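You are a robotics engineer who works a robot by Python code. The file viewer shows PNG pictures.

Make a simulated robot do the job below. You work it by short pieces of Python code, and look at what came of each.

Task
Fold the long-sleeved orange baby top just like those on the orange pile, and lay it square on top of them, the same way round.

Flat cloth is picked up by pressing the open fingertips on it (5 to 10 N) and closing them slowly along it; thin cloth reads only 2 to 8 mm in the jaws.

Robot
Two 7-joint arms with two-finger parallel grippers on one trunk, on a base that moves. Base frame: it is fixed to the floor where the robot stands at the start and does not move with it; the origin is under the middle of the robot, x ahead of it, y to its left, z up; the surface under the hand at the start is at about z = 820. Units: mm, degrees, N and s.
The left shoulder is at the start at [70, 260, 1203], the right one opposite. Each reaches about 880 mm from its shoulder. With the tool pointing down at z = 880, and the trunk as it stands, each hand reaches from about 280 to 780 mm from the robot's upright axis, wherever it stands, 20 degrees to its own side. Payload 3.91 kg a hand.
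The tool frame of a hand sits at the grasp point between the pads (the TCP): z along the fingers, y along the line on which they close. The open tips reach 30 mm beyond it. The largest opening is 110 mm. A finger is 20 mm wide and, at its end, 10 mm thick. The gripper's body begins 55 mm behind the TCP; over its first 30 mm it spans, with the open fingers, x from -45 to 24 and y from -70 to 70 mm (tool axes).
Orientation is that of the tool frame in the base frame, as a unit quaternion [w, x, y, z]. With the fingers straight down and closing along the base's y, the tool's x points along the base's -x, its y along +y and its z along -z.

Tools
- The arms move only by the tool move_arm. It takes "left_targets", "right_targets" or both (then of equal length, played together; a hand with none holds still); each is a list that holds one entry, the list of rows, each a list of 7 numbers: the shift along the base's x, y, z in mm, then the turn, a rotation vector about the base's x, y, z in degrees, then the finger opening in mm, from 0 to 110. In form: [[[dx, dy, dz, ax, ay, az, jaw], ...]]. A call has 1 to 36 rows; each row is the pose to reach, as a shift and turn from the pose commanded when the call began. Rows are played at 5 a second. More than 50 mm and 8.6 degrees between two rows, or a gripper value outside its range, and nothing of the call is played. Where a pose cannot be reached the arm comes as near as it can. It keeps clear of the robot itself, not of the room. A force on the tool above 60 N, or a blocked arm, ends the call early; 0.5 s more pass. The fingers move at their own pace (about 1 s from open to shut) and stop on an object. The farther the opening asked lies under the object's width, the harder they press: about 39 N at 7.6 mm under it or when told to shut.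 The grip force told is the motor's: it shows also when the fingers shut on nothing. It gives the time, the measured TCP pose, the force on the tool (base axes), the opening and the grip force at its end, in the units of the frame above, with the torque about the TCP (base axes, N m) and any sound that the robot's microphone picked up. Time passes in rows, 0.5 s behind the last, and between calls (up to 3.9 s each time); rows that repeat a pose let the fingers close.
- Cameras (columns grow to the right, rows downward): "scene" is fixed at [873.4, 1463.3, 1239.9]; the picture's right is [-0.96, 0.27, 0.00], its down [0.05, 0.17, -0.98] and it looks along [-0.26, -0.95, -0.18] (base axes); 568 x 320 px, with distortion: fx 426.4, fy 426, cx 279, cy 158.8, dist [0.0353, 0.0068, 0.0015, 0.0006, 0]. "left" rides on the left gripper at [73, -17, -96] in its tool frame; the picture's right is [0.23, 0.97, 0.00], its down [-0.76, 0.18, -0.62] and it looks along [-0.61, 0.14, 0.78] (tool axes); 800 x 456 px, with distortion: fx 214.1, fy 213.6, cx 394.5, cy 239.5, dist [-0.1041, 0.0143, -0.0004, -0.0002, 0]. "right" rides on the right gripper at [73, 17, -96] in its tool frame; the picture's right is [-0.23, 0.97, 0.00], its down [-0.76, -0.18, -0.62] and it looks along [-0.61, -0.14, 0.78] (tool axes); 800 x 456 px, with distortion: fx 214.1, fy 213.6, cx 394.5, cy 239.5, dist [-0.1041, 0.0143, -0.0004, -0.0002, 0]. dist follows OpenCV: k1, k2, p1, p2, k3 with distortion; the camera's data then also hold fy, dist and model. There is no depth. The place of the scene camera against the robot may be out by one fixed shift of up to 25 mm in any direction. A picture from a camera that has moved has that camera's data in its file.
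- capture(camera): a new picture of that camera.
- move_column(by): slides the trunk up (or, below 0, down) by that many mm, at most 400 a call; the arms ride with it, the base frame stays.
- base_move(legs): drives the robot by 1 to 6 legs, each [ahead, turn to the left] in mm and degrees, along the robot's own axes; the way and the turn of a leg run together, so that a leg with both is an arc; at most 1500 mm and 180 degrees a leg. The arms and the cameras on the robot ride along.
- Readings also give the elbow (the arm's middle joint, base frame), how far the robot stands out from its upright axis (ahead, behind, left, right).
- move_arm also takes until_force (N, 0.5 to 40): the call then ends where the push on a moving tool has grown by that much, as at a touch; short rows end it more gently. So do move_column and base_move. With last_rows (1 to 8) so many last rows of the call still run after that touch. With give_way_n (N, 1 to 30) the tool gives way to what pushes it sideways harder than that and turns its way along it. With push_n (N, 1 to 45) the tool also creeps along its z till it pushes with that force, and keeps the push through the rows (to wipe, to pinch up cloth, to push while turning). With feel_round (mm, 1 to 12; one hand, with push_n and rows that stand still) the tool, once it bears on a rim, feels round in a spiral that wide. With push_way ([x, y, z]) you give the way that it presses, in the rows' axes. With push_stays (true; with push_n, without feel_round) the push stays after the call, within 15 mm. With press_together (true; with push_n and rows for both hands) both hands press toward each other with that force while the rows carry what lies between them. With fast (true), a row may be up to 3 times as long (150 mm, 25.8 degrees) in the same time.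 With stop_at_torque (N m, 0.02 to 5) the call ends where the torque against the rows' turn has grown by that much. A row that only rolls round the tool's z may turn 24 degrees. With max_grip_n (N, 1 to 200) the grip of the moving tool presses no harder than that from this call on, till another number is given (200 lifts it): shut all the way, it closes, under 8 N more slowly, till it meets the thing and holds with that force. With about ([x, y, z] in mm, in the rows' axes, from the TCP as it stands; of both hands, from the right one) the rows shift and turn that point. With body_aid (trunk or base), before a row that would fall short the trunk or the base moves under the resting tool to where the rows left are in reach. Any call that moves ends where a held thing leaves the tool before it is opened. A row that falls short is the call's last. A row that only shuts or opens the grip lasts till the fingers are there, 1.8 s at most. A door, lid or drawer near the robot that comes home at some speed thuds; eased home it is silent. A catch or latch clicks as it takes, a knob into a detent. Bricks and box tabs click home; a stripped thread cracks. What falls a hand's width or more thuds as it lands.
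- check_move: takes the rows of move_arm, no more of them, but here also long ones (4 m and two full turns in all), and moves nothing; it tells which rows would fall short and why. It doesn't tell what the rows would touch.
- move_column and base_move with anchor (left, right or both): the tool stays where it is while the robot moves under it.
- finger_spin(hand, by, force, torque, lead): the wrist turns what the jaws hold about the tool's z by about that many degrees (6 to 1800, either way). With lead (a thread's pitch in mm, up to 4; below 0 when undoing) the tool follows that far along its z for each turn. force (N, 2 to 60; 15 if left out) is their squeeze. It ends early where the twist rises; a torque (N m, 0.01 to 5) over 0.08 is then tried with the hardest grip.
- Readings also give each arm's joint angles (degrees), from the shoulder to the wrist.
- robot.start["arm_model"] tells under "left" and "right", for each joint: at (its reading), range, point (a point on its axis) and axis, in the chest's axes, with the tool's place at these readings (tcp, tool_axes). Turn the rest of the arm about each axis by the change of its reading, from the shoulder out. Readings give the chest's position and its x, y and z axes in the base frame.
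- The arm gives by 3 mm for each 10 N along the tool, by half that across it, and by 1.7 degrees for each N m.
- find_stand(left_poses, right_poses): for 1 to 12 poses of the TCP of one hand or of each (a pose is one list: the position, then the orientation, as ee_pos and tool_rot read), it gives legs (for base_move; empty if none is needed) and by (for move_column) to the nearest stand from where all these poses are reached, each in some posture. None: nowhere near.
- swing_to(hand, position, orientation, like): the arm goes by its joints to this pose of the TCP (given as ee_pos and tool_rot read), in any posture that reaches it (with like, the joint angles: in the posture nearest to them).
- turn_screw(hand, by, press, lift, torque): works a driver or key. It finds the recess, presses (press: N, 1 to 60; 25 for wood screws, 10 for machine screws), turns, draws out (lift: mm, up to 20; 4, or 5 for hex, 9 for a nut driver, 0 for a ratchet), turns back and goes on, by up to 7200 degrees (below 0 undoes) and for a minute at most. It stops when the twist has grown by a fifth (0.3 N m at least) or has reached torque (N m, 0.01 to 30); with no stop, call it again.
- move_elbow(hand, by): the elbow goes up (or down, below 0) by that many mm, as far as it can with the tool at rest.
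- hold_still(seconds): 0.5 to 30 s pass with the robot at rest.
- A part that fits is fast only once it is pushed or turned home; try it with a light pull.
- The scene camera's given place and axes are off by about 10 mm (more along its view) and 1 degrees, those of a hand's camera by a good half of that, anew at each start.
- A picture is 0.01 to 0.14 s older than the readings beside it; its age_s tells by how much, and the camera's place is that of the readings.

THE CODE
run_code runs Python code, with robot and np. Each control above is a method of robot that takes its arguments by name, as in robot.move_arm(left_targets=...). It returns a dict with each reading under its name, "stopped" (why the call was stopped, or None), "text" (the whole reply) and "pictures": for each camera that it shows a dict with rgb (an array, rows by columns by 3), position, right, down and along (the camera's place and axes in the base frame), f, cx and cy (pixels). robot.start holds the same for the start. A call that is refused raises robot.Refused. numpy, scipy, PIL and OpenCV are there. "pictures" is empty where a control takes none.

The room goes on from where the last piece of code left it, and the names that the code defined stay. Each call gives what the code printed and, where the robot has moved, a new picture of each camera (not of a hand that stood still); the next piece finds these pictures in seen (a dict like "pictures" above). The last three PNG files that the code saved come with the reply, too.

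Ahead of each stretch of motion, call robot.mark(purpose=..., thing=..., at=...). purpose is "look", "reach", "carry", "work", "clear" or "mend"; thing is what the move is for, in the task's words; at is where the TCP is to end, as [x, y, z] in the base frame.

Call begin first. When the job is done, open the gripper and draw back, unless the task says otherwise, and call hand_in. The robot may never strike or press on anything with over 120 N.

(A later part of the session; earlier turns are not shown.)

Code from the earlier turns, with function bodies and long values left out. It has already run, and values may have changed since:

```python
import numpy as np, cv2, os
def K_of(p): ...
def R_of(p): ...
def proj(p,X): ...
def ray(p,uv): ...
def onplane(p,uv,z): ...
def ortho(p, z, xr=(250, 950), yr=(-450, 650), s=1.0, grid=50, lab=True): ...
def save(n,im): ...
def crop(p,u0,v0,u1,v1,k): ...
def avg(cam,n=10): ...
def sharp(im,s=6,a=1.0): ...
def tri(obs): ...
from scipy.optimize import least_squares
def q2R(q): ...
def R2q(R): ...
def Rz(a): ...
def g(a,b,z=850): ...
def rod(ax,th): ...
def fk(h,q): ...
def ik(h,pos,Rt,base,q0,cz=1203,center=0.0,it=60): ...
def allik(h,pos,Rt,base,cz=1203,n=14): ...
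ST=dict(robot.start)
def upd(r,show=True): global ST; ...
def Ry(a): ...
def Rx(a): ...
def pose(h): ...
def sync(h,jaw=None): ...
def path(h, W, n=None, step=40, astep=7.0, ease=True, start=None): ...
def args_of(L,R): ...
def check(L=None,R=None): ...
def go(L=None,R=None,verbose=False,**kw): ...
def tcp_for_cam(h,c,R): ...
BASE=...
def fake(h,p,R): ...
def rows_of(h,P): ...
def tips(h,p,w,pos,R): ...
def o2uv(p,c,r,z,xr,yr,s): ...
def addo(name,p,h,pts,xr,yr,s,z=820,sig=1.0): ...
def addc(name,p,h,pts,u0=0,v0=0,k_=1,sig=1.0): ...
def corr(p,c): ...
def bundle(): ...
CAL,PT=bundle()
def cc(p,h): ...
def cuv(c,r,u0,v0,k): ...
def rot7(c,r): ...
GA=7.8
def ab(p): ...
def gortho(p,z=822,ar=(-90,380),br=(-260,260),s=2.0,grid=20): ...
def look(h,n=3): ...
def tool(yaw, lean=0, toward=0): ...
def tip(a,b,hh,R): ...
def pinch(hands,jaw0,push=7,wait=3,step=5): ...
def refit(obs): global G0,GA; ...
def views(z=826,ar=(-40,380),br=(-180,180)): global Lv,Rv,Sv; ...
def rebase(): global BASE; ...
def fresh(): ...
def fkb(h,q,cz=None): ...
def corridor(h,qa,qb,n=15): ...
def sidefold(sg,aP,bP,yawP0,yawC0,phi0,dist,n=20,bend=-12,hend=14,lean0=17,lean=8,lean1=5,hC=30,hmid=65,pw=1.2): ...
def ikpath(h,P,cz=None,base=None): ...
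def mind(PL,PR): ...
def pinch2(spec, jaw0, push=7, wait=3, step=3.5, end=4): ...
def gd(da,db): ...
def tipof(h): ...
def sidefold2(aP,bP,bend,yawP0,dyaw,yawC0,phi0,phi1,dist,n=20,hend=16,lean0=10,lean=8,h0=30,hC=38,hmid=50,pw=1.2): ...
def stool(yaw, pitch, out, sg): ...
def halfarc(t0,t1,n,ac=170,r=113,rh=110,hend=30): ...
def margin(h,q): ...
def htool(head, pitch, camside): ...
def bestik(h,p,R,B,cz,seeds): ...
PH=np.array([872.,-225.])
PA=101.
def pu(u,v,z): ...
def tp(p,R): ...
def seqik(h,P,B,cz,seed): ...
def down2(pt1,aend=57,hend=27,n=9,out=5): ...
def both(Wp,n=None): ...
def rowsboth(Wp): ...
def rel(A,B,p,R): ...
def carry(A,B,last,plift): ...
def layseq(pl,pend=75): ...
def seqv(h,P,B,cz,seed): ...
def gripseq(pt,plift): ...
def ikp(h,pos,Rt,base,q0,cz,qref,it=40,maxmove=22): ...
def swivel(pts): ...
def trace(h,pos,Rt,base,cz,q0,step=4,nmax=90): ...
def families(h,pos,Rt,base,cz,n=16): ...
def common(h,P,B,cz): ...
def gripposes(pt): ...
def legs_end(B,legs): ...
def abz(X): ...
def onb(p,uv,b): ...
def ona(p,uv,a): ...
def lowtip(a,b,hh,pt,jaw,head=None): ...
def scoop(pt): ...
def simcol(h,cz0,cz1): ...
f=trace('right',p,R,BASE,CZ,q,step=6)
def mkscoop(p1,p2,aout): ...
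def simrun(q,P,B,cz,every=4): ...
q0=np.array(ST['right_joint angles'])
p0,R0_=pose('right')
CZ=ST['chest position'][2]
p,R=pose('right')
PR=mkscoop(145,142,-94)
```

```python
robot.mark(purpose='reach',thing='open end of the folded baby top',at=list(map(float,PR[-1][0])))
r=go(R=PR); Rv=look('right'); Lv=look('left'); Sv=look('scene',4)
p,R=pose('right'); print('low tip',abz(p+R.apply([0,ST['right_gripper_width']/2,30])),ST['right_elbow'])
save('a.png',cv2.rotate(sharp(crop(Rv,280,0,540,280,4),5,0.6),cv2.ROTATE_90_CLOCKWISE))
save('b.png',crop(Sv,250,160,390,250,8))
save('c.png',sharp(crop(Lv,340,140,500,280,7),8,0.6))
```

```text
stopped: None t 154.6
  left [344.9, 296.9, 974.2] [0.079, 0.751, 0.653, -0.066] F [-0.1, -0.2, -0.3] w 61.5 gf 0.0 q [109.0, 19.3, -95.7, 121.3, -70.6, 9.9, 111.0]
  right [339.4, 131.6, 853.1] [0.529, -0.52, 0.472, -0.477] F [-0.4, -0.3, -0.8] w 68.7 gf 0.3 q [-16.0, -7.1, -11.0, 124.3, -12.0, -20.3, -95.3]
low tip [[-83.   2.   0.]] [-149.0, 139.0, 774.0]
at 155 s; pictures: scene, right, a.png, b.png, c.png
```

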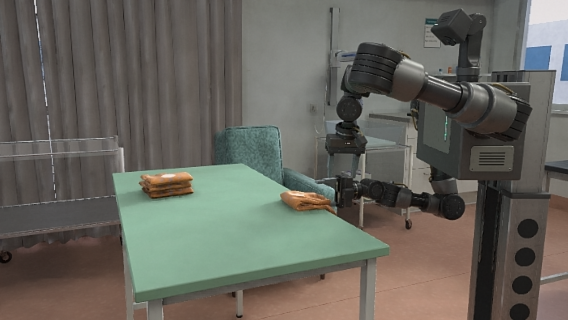

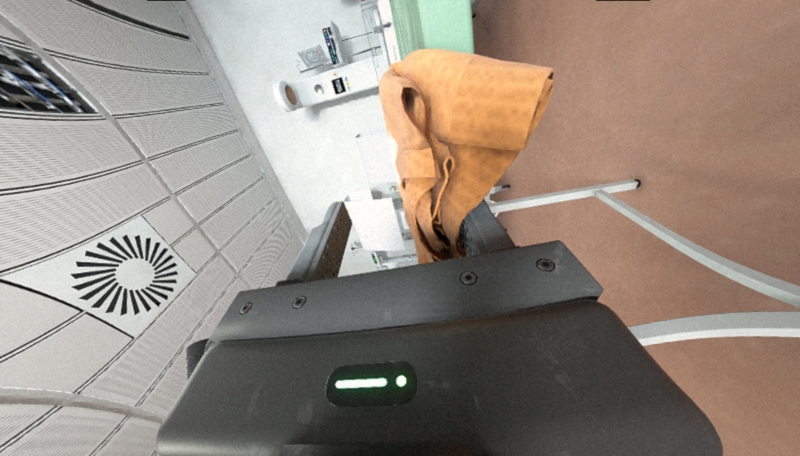

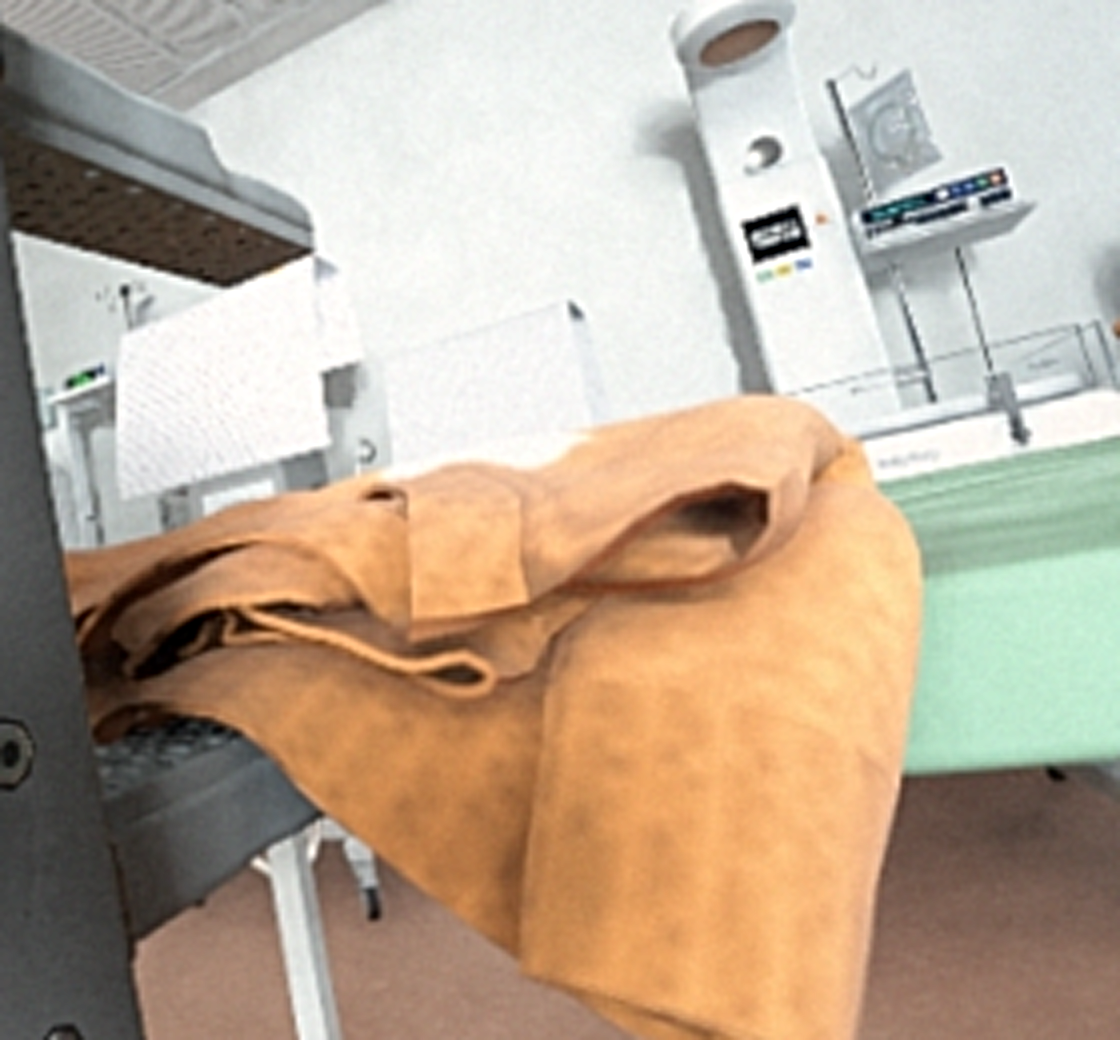

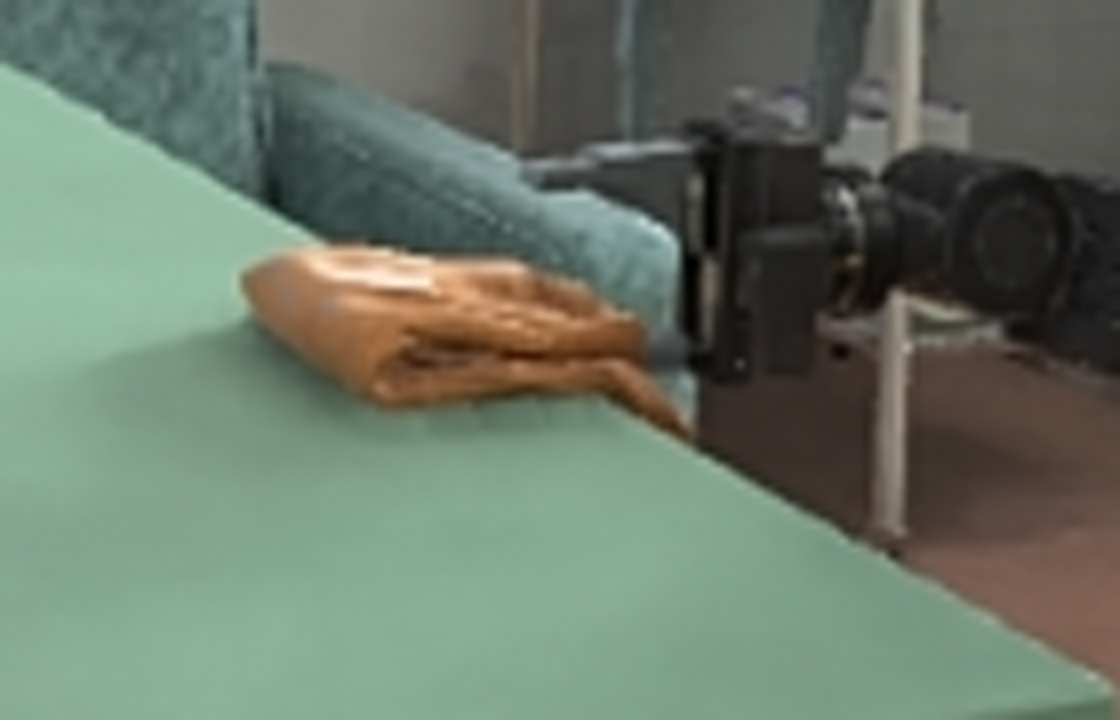

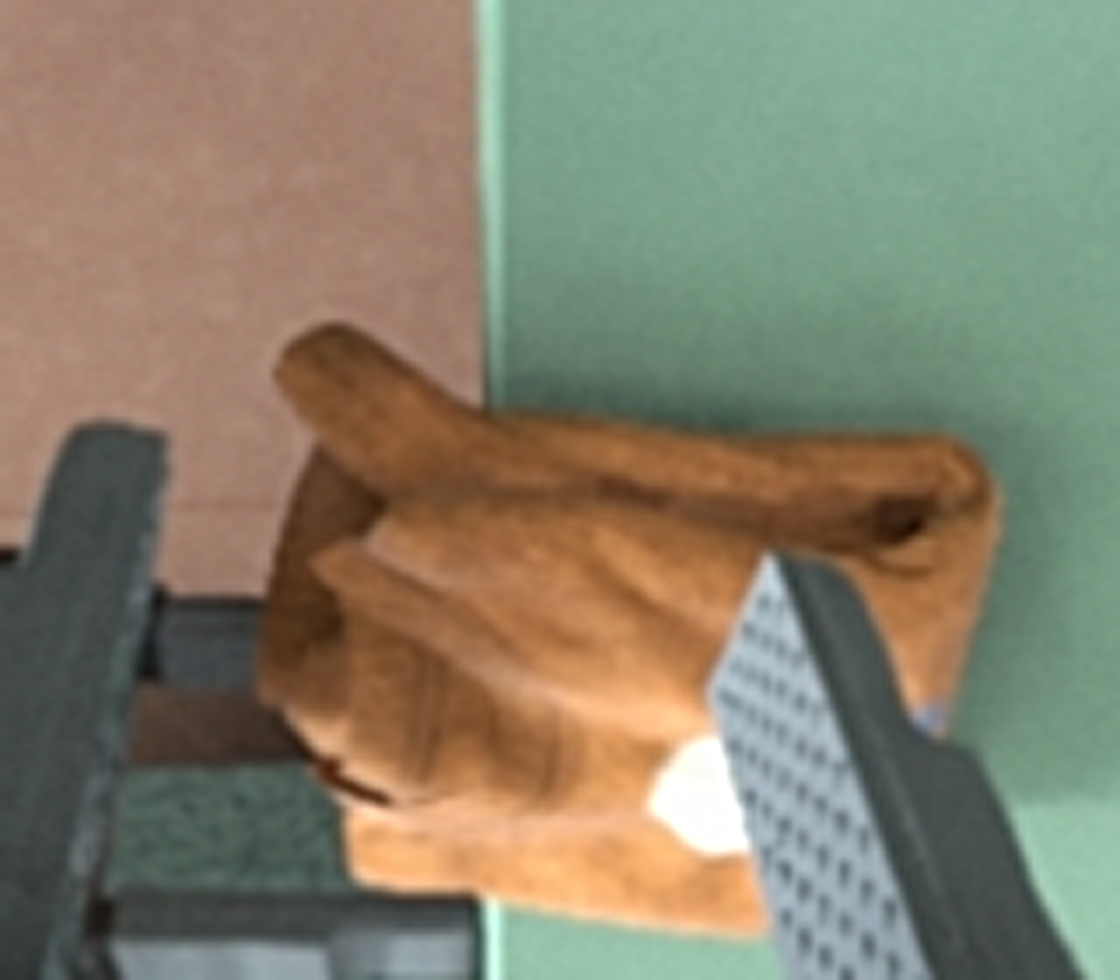

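```python
PR=[]
for j in (60,50,40,31,23,16,8,0,0,0):
    p,R,_=lowtip(-80.5,2,1.5,90,max(j,11)); PR.append((p,R,j))
c=check(R=PR)
if 'short' not in c['text']:
    r=go(R=PR,max_grip_n=14); Rv=look('right'); Lv=look('left'); Sv=look('scene',4)
    save('a.png',cv2.rotate(sharp(crop(Rv,280,0,540,280,4),5,0.6),cv2.ROTATE_90_CLOCKWISE))
    save('c.png',sharp(crop(Lv,340,140,500,280,7),8,0.6))
```

```text
every row is in reach
stopped: None t 160.0
  left [344.9, 296.9, 974.2] [0.079, 0.751, 0.653, -0.065] F [0.0, -0.2, -0.3] w 61.5 gf 0.0 q [109.0, 19.3, -95.7, 121.4, -70.6, 9.9, 111.0]
  right [342.0, 132.2, 826.1] [-0.524, 0.525, -0.475, 0.474] F [0.0, -0.3, -0.4] w 7.2 gf 25.9 q [-16.3, -6.6, -10.9, 120.1, -11.6, -16.7, -96.1]
at 160 s; pictures: scene, right, a.png, c.png
```

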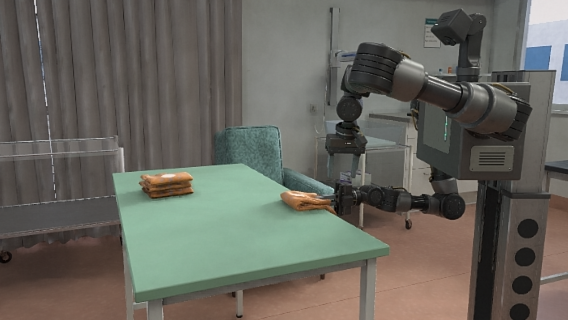

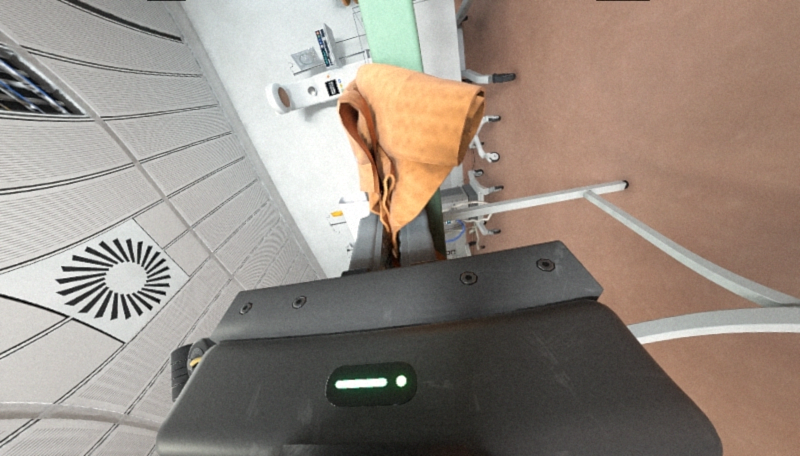

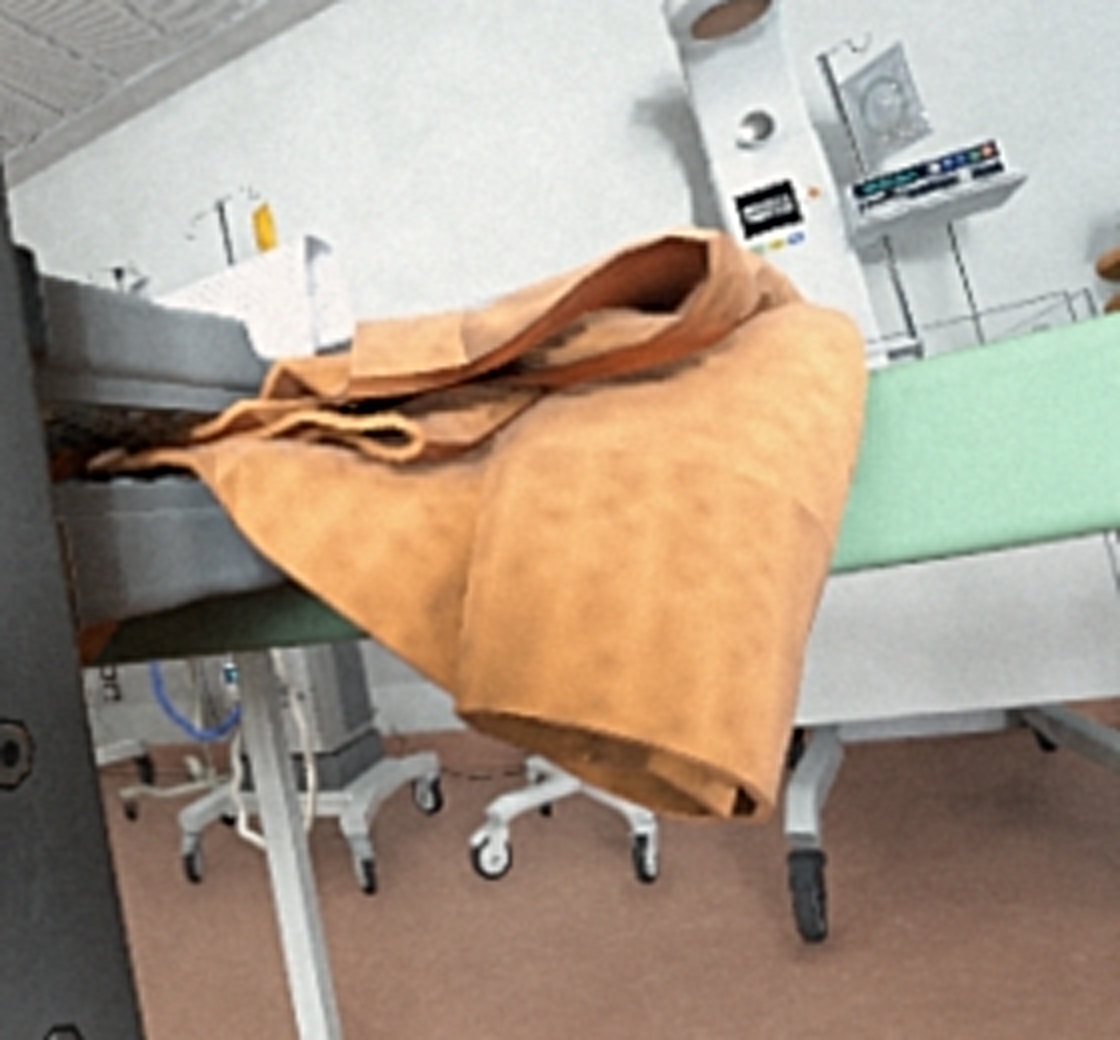

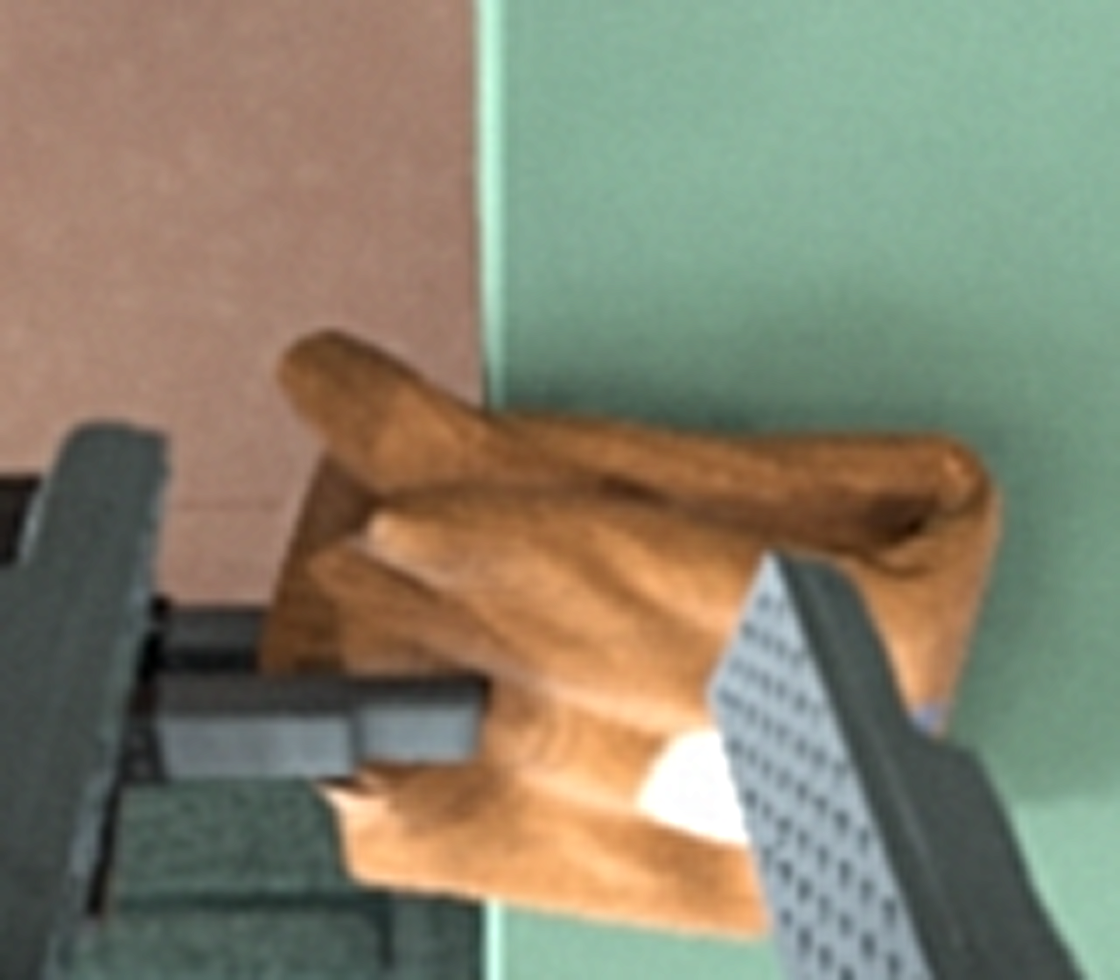

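```python
def ctip(a,b,hh,pt,head=None):
    R=htool(GA+1 if head is None else head,pt,-1); return (tip(a,b,hh,R),R,0)
q0=np.array(ST['right_joint angles']); print(swivel(fk('right',q0)[2]))
for cz in (1143,1250,1340):
    print('cz',cz,[(pt,families('right',*ctip(a,2,hh,pt,hd)[:2],BASE,cz)) for a,hh,pt,hd in ((-80,7,90,6),(-74,40,75,6),(-62,85,58,6),(-45,130,42,10),(-30,175,30,20),(-10,200,25,35))])
    p,R=pose('right'); q=q0
    for c_ in np.linspace(CZ,cz,10): q,e,el=ik('right',p,R,BASE,q,c_)
    f=trace('right',p,R,BASE,cz,q,step=6)
    print('   ',[(round(sw),int(fkb('right',qq,cz)[2][3][2])) for sw,qq in f[::4]])
```

```text
-20.77219057786899
cz 1143 [(90, [(-42, 84)]), (75, [(93, 138), (-34, 74)]), (58, [(133, 151), (-23, 123)]), (42, [(93, 152)]), (30, [(87, 152)]), (25, [(86, 149)])]
    [(-39, 790), (-21, 774), (-8, 768), (10, 769), (27, 778), (43, 794), (58, 815), (74, 838)]
cz 1250 [(90, [(-46, 91)]), (75, [(-40, 99)]), (58, [(-30, 134)]), (42, [(81, 143), (-22, 56)]), (30, [(79, 146)]), (25, [(78, 146)])]
    [(-45, 896), (-28, 883), (-15, 877), (1, 875), (17, 878), (33, 886), (49, 899), (66, 914), (82, 932)]
cz 1340 [(90, [(-53, 99)]), (75, [(-47, 117)]), (58, [(-38, 134)]), (42, [(-18, 140)]), (30, [(69, 142), (-22, 37)]), (25, [(68, 145)])]
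    [(-51, 979), (-36, 971), (-21, 965), (-11, 962), (3, 961), (17, 964), (32, 969), (48, 976), (65, 986), (84, 997)]
at 160 s; pictures: none, as the robot has not moved
```

```python
robot.mark(purpose='carry',thing='folded baby top',at=list(map(float,pu(20,0,895))))
PR=path('right',[ctip(-78,2,22,85),ctip(-73,2,42,76)],n=5); c=check(R=PR)
if 'short' not in c['text']:
    r=go(R=PR)
    r=upd(robot.move_column(by=200,anchor='both')); sync('left'); sync('right'); rebase(); CZ=ST['chest position'][2]
    q0=np.array(ST['right_joint angles']); print(swivel(fk('right',q0)[2]),ST['right_elbow'])
    Sv=look('scene',4); Rv=look('right'); save('b.png',crop(Sv,250,150,390,240,8))
    PR=path('right',[ctip(-62,2,85,58),ctip(-45,2,130,42,10),ctip(-30,2,175,30,20)]); c=check(R=PR)
```

```text
every row is in reach
stopped: None t 161.5
  left [344.9, 296.9, 974.2] [0.079, 0.751, 0.653, -0.065] F [0.1, -0.3, -0.3] w 61.5 gf 0.0 q [109.1, 19.3, -95.7, 121.3, -70.6, 10.0, 111.0]
  right [349.7, 132.7, 868.1] [-0.458, 0.583, -0.53, 0.412] F [0.2, -0.2, -1.3] w 7.2 gf 26.1 q [-9.9, -8.5, -14.2, 131.2, -6.8, -48.3, -96.6]
stopped: None t 165.1
  left [344.9, 296.6, 973.4] [0.079, 0.751, 0.653, -0.065] F [0.2, -0.3, -0.4] w 61.5 gf 0.1 q [86.3, 16.9, -108.5, 112.4, -61.7, -14.5, 98.3]
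  right [351.0, 133.0, 868.2] [-0.456, 0.585, -0.529, 0.413] F [-0.1, -0.3, -1.7] w 7.2 gf 25.8 q [-13.6, -4.3, -12.0, 98.3, -7.4, -11.0, -97.6]
base (-93.4, 338.7, -14.318349491648572) 1339.9
-17.457485374789268 [-139.0, 118.0, 967.0]
every row is in reach
at 165 s; pictures: scene, right, b.png
```

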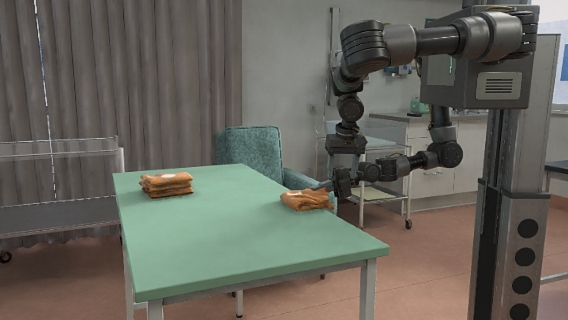

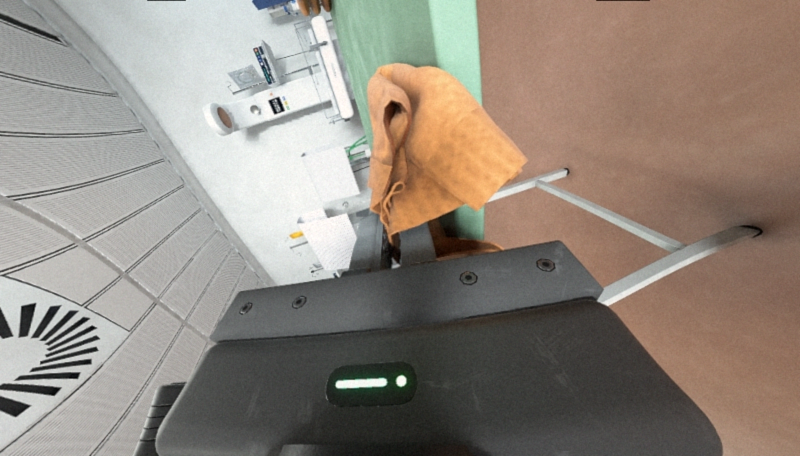

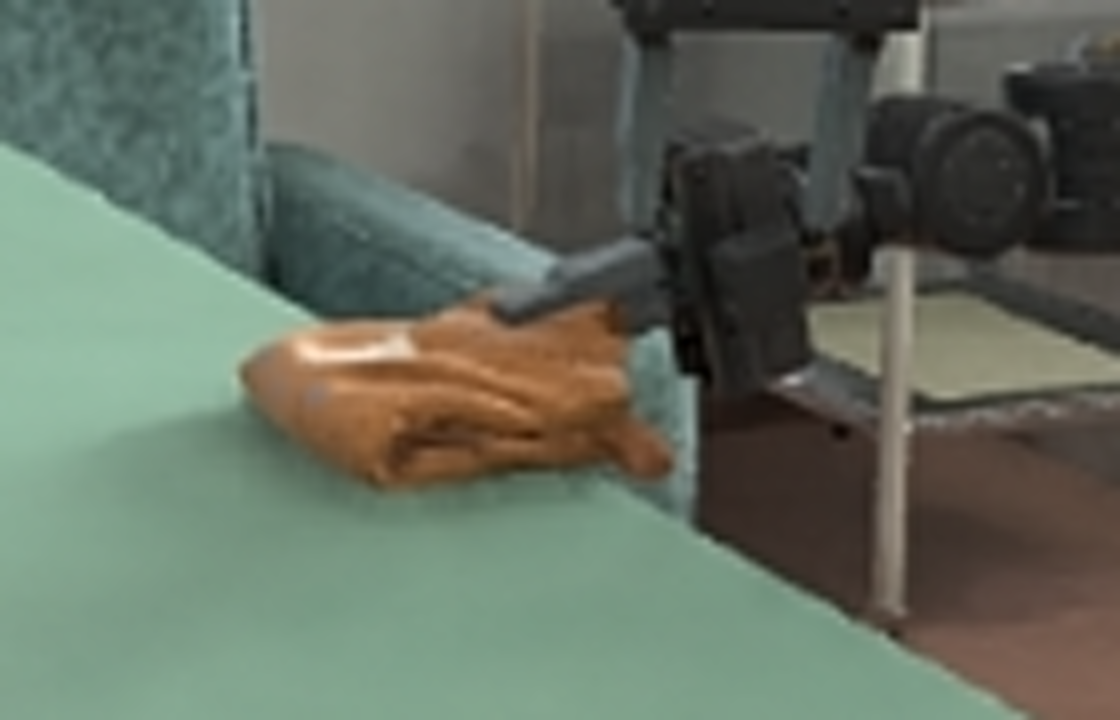

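```python
p,R=pose('right'); f=trace('right',p,R,BASE,CZ,q0,step=6)
print([(round(sw),fkb('right',qq,CZ)[2][3].round(0).astype(int).tolist(),int(qq[4])) for sw,qq in f[::3]])
PR=path('right',[ctip(-62,2,85,58),ctip(-45,2,130,42,10),ctip(-30,2,175,30,20),ctip(-10,2,195,22,45),ctip(10,-20,200,15,65)],astep=8); print(len(PR)); c=check(R=PR)
```

```text
[(-45, [-115, 202, 985], -28), (-31, [-131, 162, 974], -17), (-17, [-139, 117, 967], -7), (-8, [-138, 87, 964], 0), (5, [-130, 43, 963], 10), (19, [-114, 2, 967], 20), (32, [-90, -33, 974], 29), (45, [-62, -61, 985], 38), (58, [-31, -83, 997], 47), (70, [3, -96, 1011], 55), (84, [38, -103, 1027], 63), (97, [73, -102, 1043], 71), (111, [107, -93, 1059], 79)]
17
every row is in reach
at 165 s; pictures: scene
```

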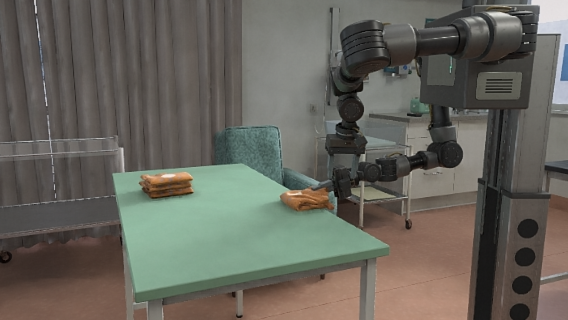

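```python
PR=path('right',[ctip(-62,2,85,58),ctip(-45,2,125,42,8),ctip(-28,2,160,28,16),ctip(-15,0,190,20,32)],n=18)
RLo=tool(262,38,-88)
PL=path('left',[(np.array([440,390,985.]),RLo,100)],n=10)
c=check(L=PL,R=PR)
if 'short' not in c['text']:
    r=go(L=PL,R=PR); Sv=look('scene',4); Rv=look('right'); Lv=look('left')
    print(swivel(fk('right',np.array(ST['right_joint angles']))[2]))
    save('b.png',crop(Sv,230,110,370,230,8))
```

```text
every row is in reach
stopped: None t 171.8
  left [440.0, 391.5, 986.4] [0.251, 0.714, 0.62, -0.205] F [0.2, -0.2, -0.1] w 98.6 gf 0.1 q [78.1, 48.4, -103.6, 108.2, -34.6, -2.1, 59.2]
  right [427.8, 133.0, 1037.3] [-0.152, 0.86, -0.481, 0.084] F [-0.5, 0.4, -1.3] w 7.0 gf 25.2 q [74.3, 19.2, -74.8, 95.4, -82.5, -22.8, 23.7]
73.5141926040766
at 172 s; pictures: scene, right, left, b.png
```

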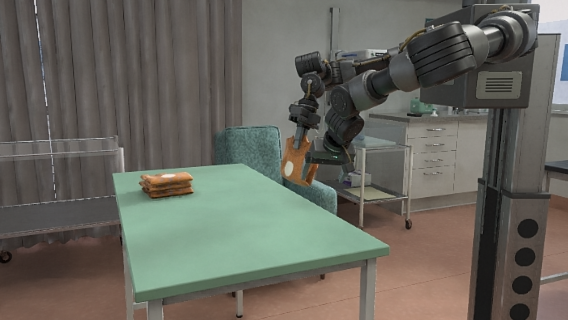

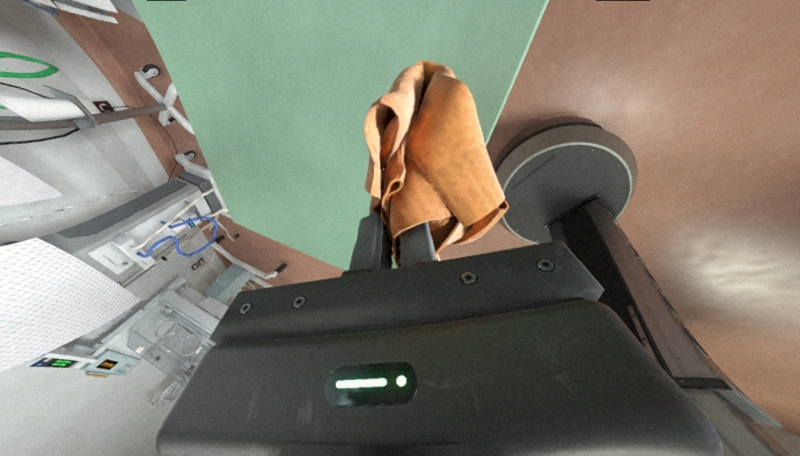

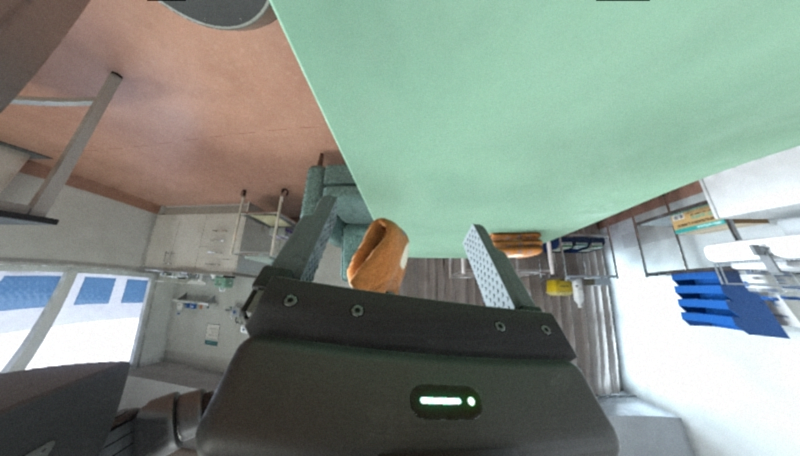

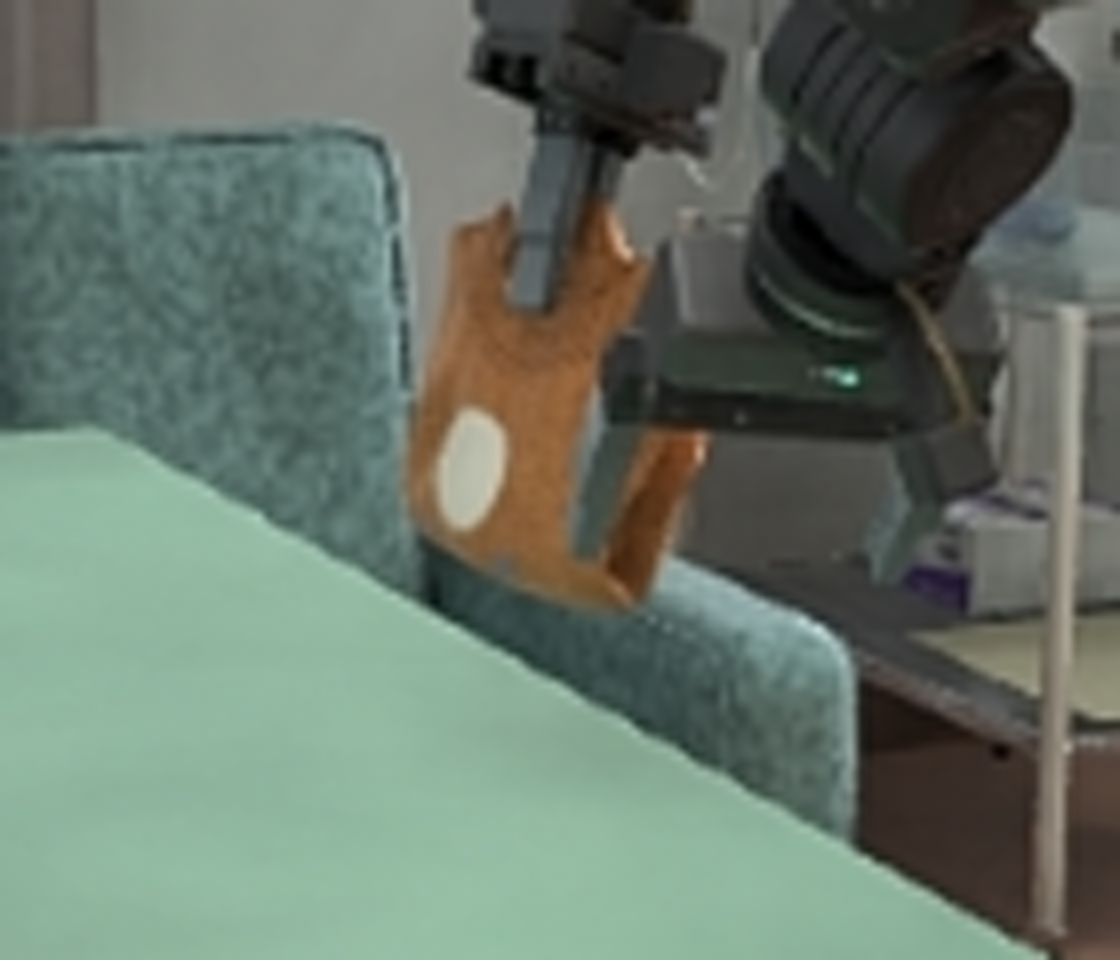

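```python
def torobot(X,B=None):
    B=B or BASE; return Rz(-B[2]).apply(np.array(X)-[B[0],B[1],0])
for uv in ((478,250),(480,200),(513,250),(546,250)):
    D=ray(Sv,[uv])[0]; o=np.array(Sv['position'])
    Do=Rz(-BASE[2]).apply(D); oo=torobot(o)
    print(uv,[(y,(oo+Do*(y-oo[1])/Do[1]).round(0)[[0,2]].tolist()) for y in (90,0,-90)])
def layseq(dz=0):
    out=[]
    for u,z,pt in ((135,1035,18),(125,1000,25),(100,960,45),(70,920,62),(48,892,78),(-25,894,78),(-50,950,60)):
        R=htool(PA,pt,-1); out.append((tp(pu(u,0,z+dz),R),R,0))
    return out
for cz in (1280,1380):
  for B in ((260,-40,10),(285,-80,0),(290,-100,5),(290,-100,15),(300,-140,5)):
    s=seqik('right',layseq(),B,cz,[100,10,-115,90,-65,15,10])
    l=[ik('left',tp(pu(u,0,895),tool(270)),tool(270),B,[85,0,-115,80,-60,0,50],cz)[1] for u in (150,80,20)]
    print(cz,B,s and (s[0],s[1][4],s[1][5]),'left',l)
```

```text
(478, 250) [(90, [15.0, 716.0]), (0, [-32.0, 678.0]), (-90, [-78.0, 640.0])]
(480, 200) [(90, [22.0, 875.0]), (0, [-24.0, 849.0]), (-90, [-70.0, 823.0])]
(513, 250) [(90, [-92.0, 716.0]), (0, [-147.0, 678.0]), (-90, [-201.0, 641.0])]
(546, 250) [(90, [-192.0, 717.0]), (0, [-254.0, 679.0]), (-90, [-315.0, 641.0])]
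1280 (260, -40, 10) (21, [60, 39, -90, 49, -37, 71, -66], [62, 40, -102, 39, -21, 86, -56]) left [38.5, 81.2, 120.2]
1280 (285, -80, 0) (23, [63, 23, -94, 44, -38, 69, -65], [65, 25, -105, 36, -22, 83, -54]) left [0.0, 0.0, 38.7]
1280 (290, -100, 5) (23, [58, 32, -84, 56, -40, 60, -65], [63, 34, -94, 47, -37, 73, -66]) left [0.0, 7.8, 47.3]
1280 (290, -100, 15) (22, [49, 48, -74, 70, -33, 54, -60], [52, 51, -80, 62, -37, 66, -66]) left [14.1, 53.9, 99.5]
1280 (300, -140, 5) (24, [56, 30, -80, 60, -38, 53, -62], [60, 34, -87, 53, -40, 65, -66]) left [0.0, 0.0, 17.4]
1380 (260, -40, 10) None left [42.7, 102.1, 146.5]
1380 (285, -80, 0) None left [0.0, 11.2, 60.2]
1380 (290, -100, 5) None left [0.0, 20.8, 81.9]
1380 (290, -100, 15) (24, [47, 35, -85, 43, -31, 68, -70], [48, 37, -94, 34, -17, 81, -61]) left [31.0, 62.0, 100.1]
1380 (300, -140, 5) (16, [53, 17, -97, 30, -20, 72, -59], [52, 18, -103, 18, -1, 86, -44]) left [0.0, 0.0, 37.3]
at 172 s; pictures: none, as the robot has not moved
```

```python
for B in ((291,-104,2.5),(293,-115,6)):
    s=seqik('right',layseq(),B,CZ,[100,10,-115,90,-65,15,10]); print(B,s and (s[0],s[1][4],s[1][5]))
Bt=(293,-115,6.)
Rt=htool(PA,18,-1); pt_,Rt_=rel(Bt,BASE,tp(pu(125,0,1050),Rt),Rt); print(pt_,torobot(pt_))
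PR=path('right',[(pt_,Rt_,0)],astep=5); c=check(R=PR)
s=least_squares(lambda v:legs_end(BASE,[[70,v[0]],[v[1],0],[130,v[2]]])-np.array(Bt),[-40,400,55]); v=s.x
legs=[[70,float(v[0])],[float(v[1]),0],[130,float(v[2])]]; print(legs,legs_end(BASE,legs[:2]),legs_end(BASE,legs))
if 'short' not in c['text']:
    robot.mark(purpose='carry',thing='folded baby top',at=list(map(float,tp(pu(125,0,1050),Rt))))
    r=go(R=PR)
    r=upd(robot.base_move(legs=legs)); sync('left'); sync('right'); rebase(); CZ=ST['chest position'][2]
    Sv=look('scene',4); Rv=look('right'); Lv=look('left')
    save('b.png',crop(Sv,110,90,250,210,8))
```

```text
(291, -104, 2.5) (24, [58, 19, -97, 35, -28, 73, -62], [57, 22, -105, 26, -6, 85, -45])
(293, -115, 6) (24, [55, 25, -89, 42, -35, 66, -68], [57, 28, -99, 35, -23, 79, -60])
[ 430.116276    148.6971133  1078.53169549] [ 554.24355679  -54.6302842  1078.53169549]
every row is in reach
[[70, -44.07441474323764], [421.2997620752966, 0], [130, 64.39276423488622]] [182.39550988 -60.58451846 -58.39276423] [ 293. -115.    6.]
stopped: None t 175.6
  left [440.1, 391.6, 986.2] [0.251, 0.715, 0.62, -0.205] F [0.1, -0.1, -0.3] w 98.6 gf 0.0 q [77.8, 48.3, -103.7, 108.0, -34.4, -2.1, 58.9]
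  right [430.3, 149.1, 1078.3] [-0.157, 0.984, -0.08, 0.011] F [-0.5, 0.7, -1.6] w 7.0 gf 24.9 q [92.1, 16.7, -96.2, 86.8, -67.9, 9.8, -23.1]
stopped: None t 183.6
  left [773.0, 108.9, 986.0] [0.283, 0.597, 0.734, -0.16] F [0.3, -0.1, -0.1] w 98.6 gf 0.1 q [77.7, 48.3, -103.5, 108.0, -34.5, -2.1, 58.9]
  right [845.8, -122.4, 1078.6] [-0.157, 0.983, 0.091, -0.017] F [-0.6, 0.0, -1.9] w 7.0 gf 24.9 q [92.0, 16.8, -96.1, 87.0, -68.0, 9.9, -23.1]
base (289.4, -121.6, 5.572058722021961) 1344.2
at 184 s; pictures: scene, right, left, b.png
```

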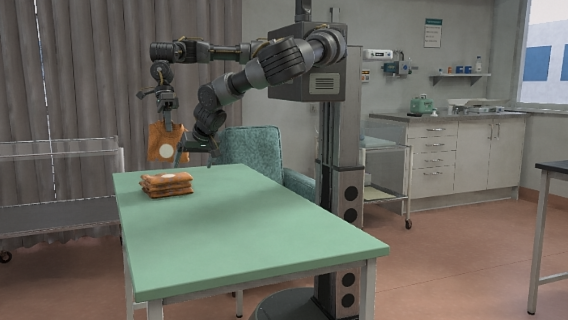

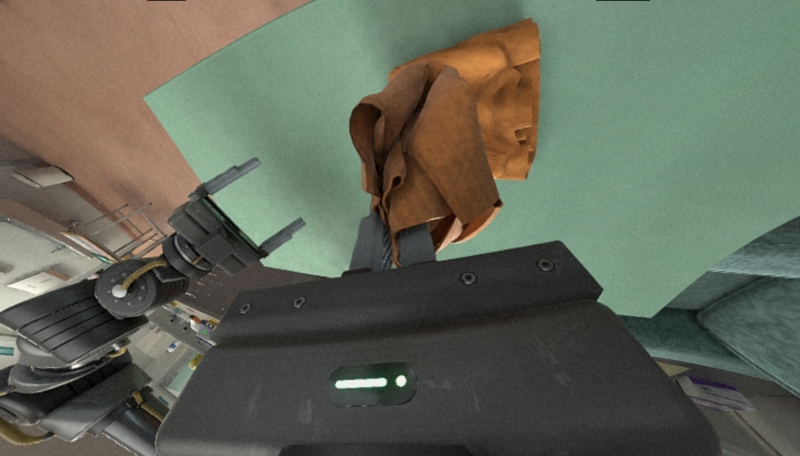

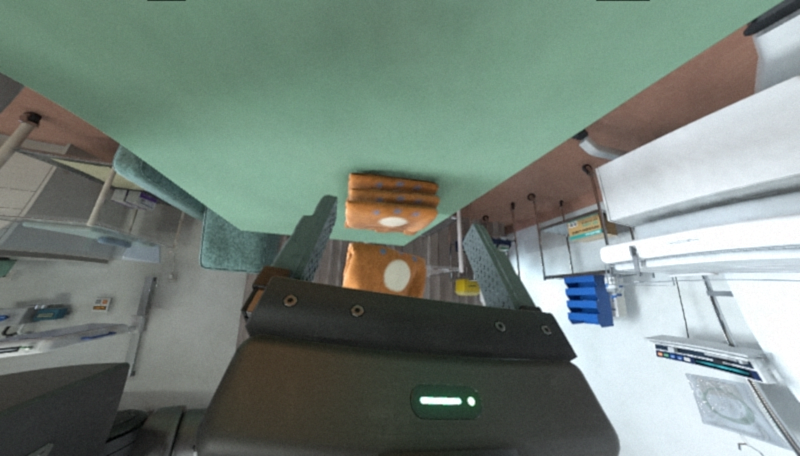

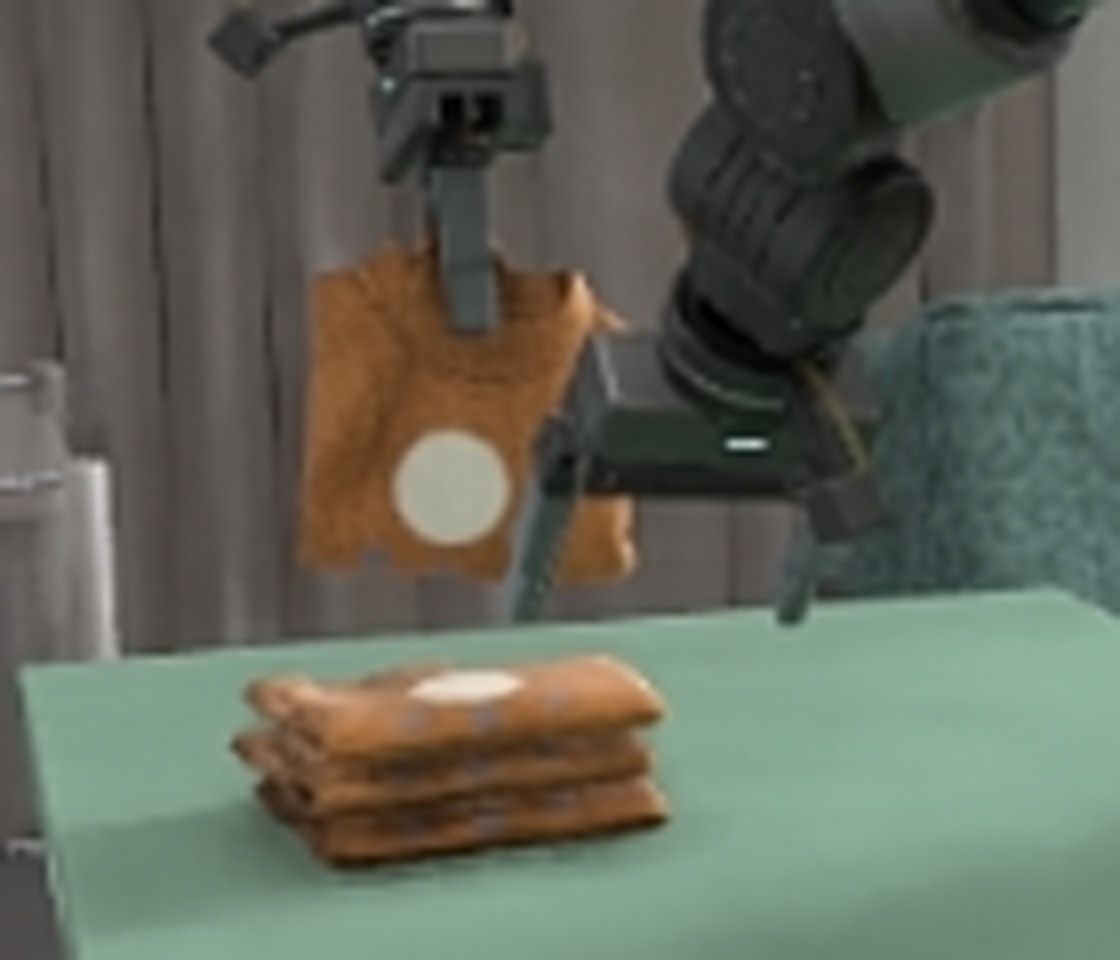

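```python
def uvz(X):
    X=np.atleast_2d(X); c,s=np.cos(np.radians(PA)),np.sin(np.radians(PA)); d=X[:,:2]-PH
    return np.c_[d[:,0]*c+d[:,1]*s,-d[:,0]*s+d[:,1]*c,X[:,2]].round(0)
print('pile earlier',uvz(np.array([[790.7,-238.7,872],[953,-211.8,873],[767,-91.5,879],[912,-61,882],PT['patch']])).tolist())
print('pile hem now',uvz(onplane(Rv,[(532,19),(528,179)],872)).tolist())
print('pile patch now',uvz(tri([(Lv,(392,221.5)),(Sv,cuv(466,686,110,90,8))])[0]))
print('tip',uvz(tipof('right')))
print('patch',uvz(tri([(Lv,(397,275)),(Sv,cuv(452,487,110,90,8))])[0]))
print('far corner',uvz(tri([(Lv,(425,262)),(Sv,cuv(303,568,110,90,8)),(Rv,(425,63))])[0]),'near corner',uvz(tri([(Lv,(350,244)),(Sv,cuv(628,572,110,90,8))])[0]))
save('a.png',cv2.rotate(sharp(crop(Lv,325,160,455,305,8),8,0.6),cv2.ROTATE_180))
save('c.png',sharp(crop(Rv,335,5,555,265,4),5,0.6))
```

```text
pile earlier [[2.0, 82.0, 872.0], [-2.0, -82.0, 873.0], [151.0, 78.0, 879.0], [153.0, -71.0, 882.0], [117.0, -4.0, 889.0]]
pile hem now [[9.0, -86.0, 872.0], [0.0, 83.0, 872.0]]
pile patch now [[111.  -4. 887.]]
tip [[ 115.    6. 1050.]]
patch [[135. -11. 984.]]
far corner [[101. -70. 951.]] near corner [[134.  67. 939.]]
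at 184 s; pictures: a.png, c.png
```

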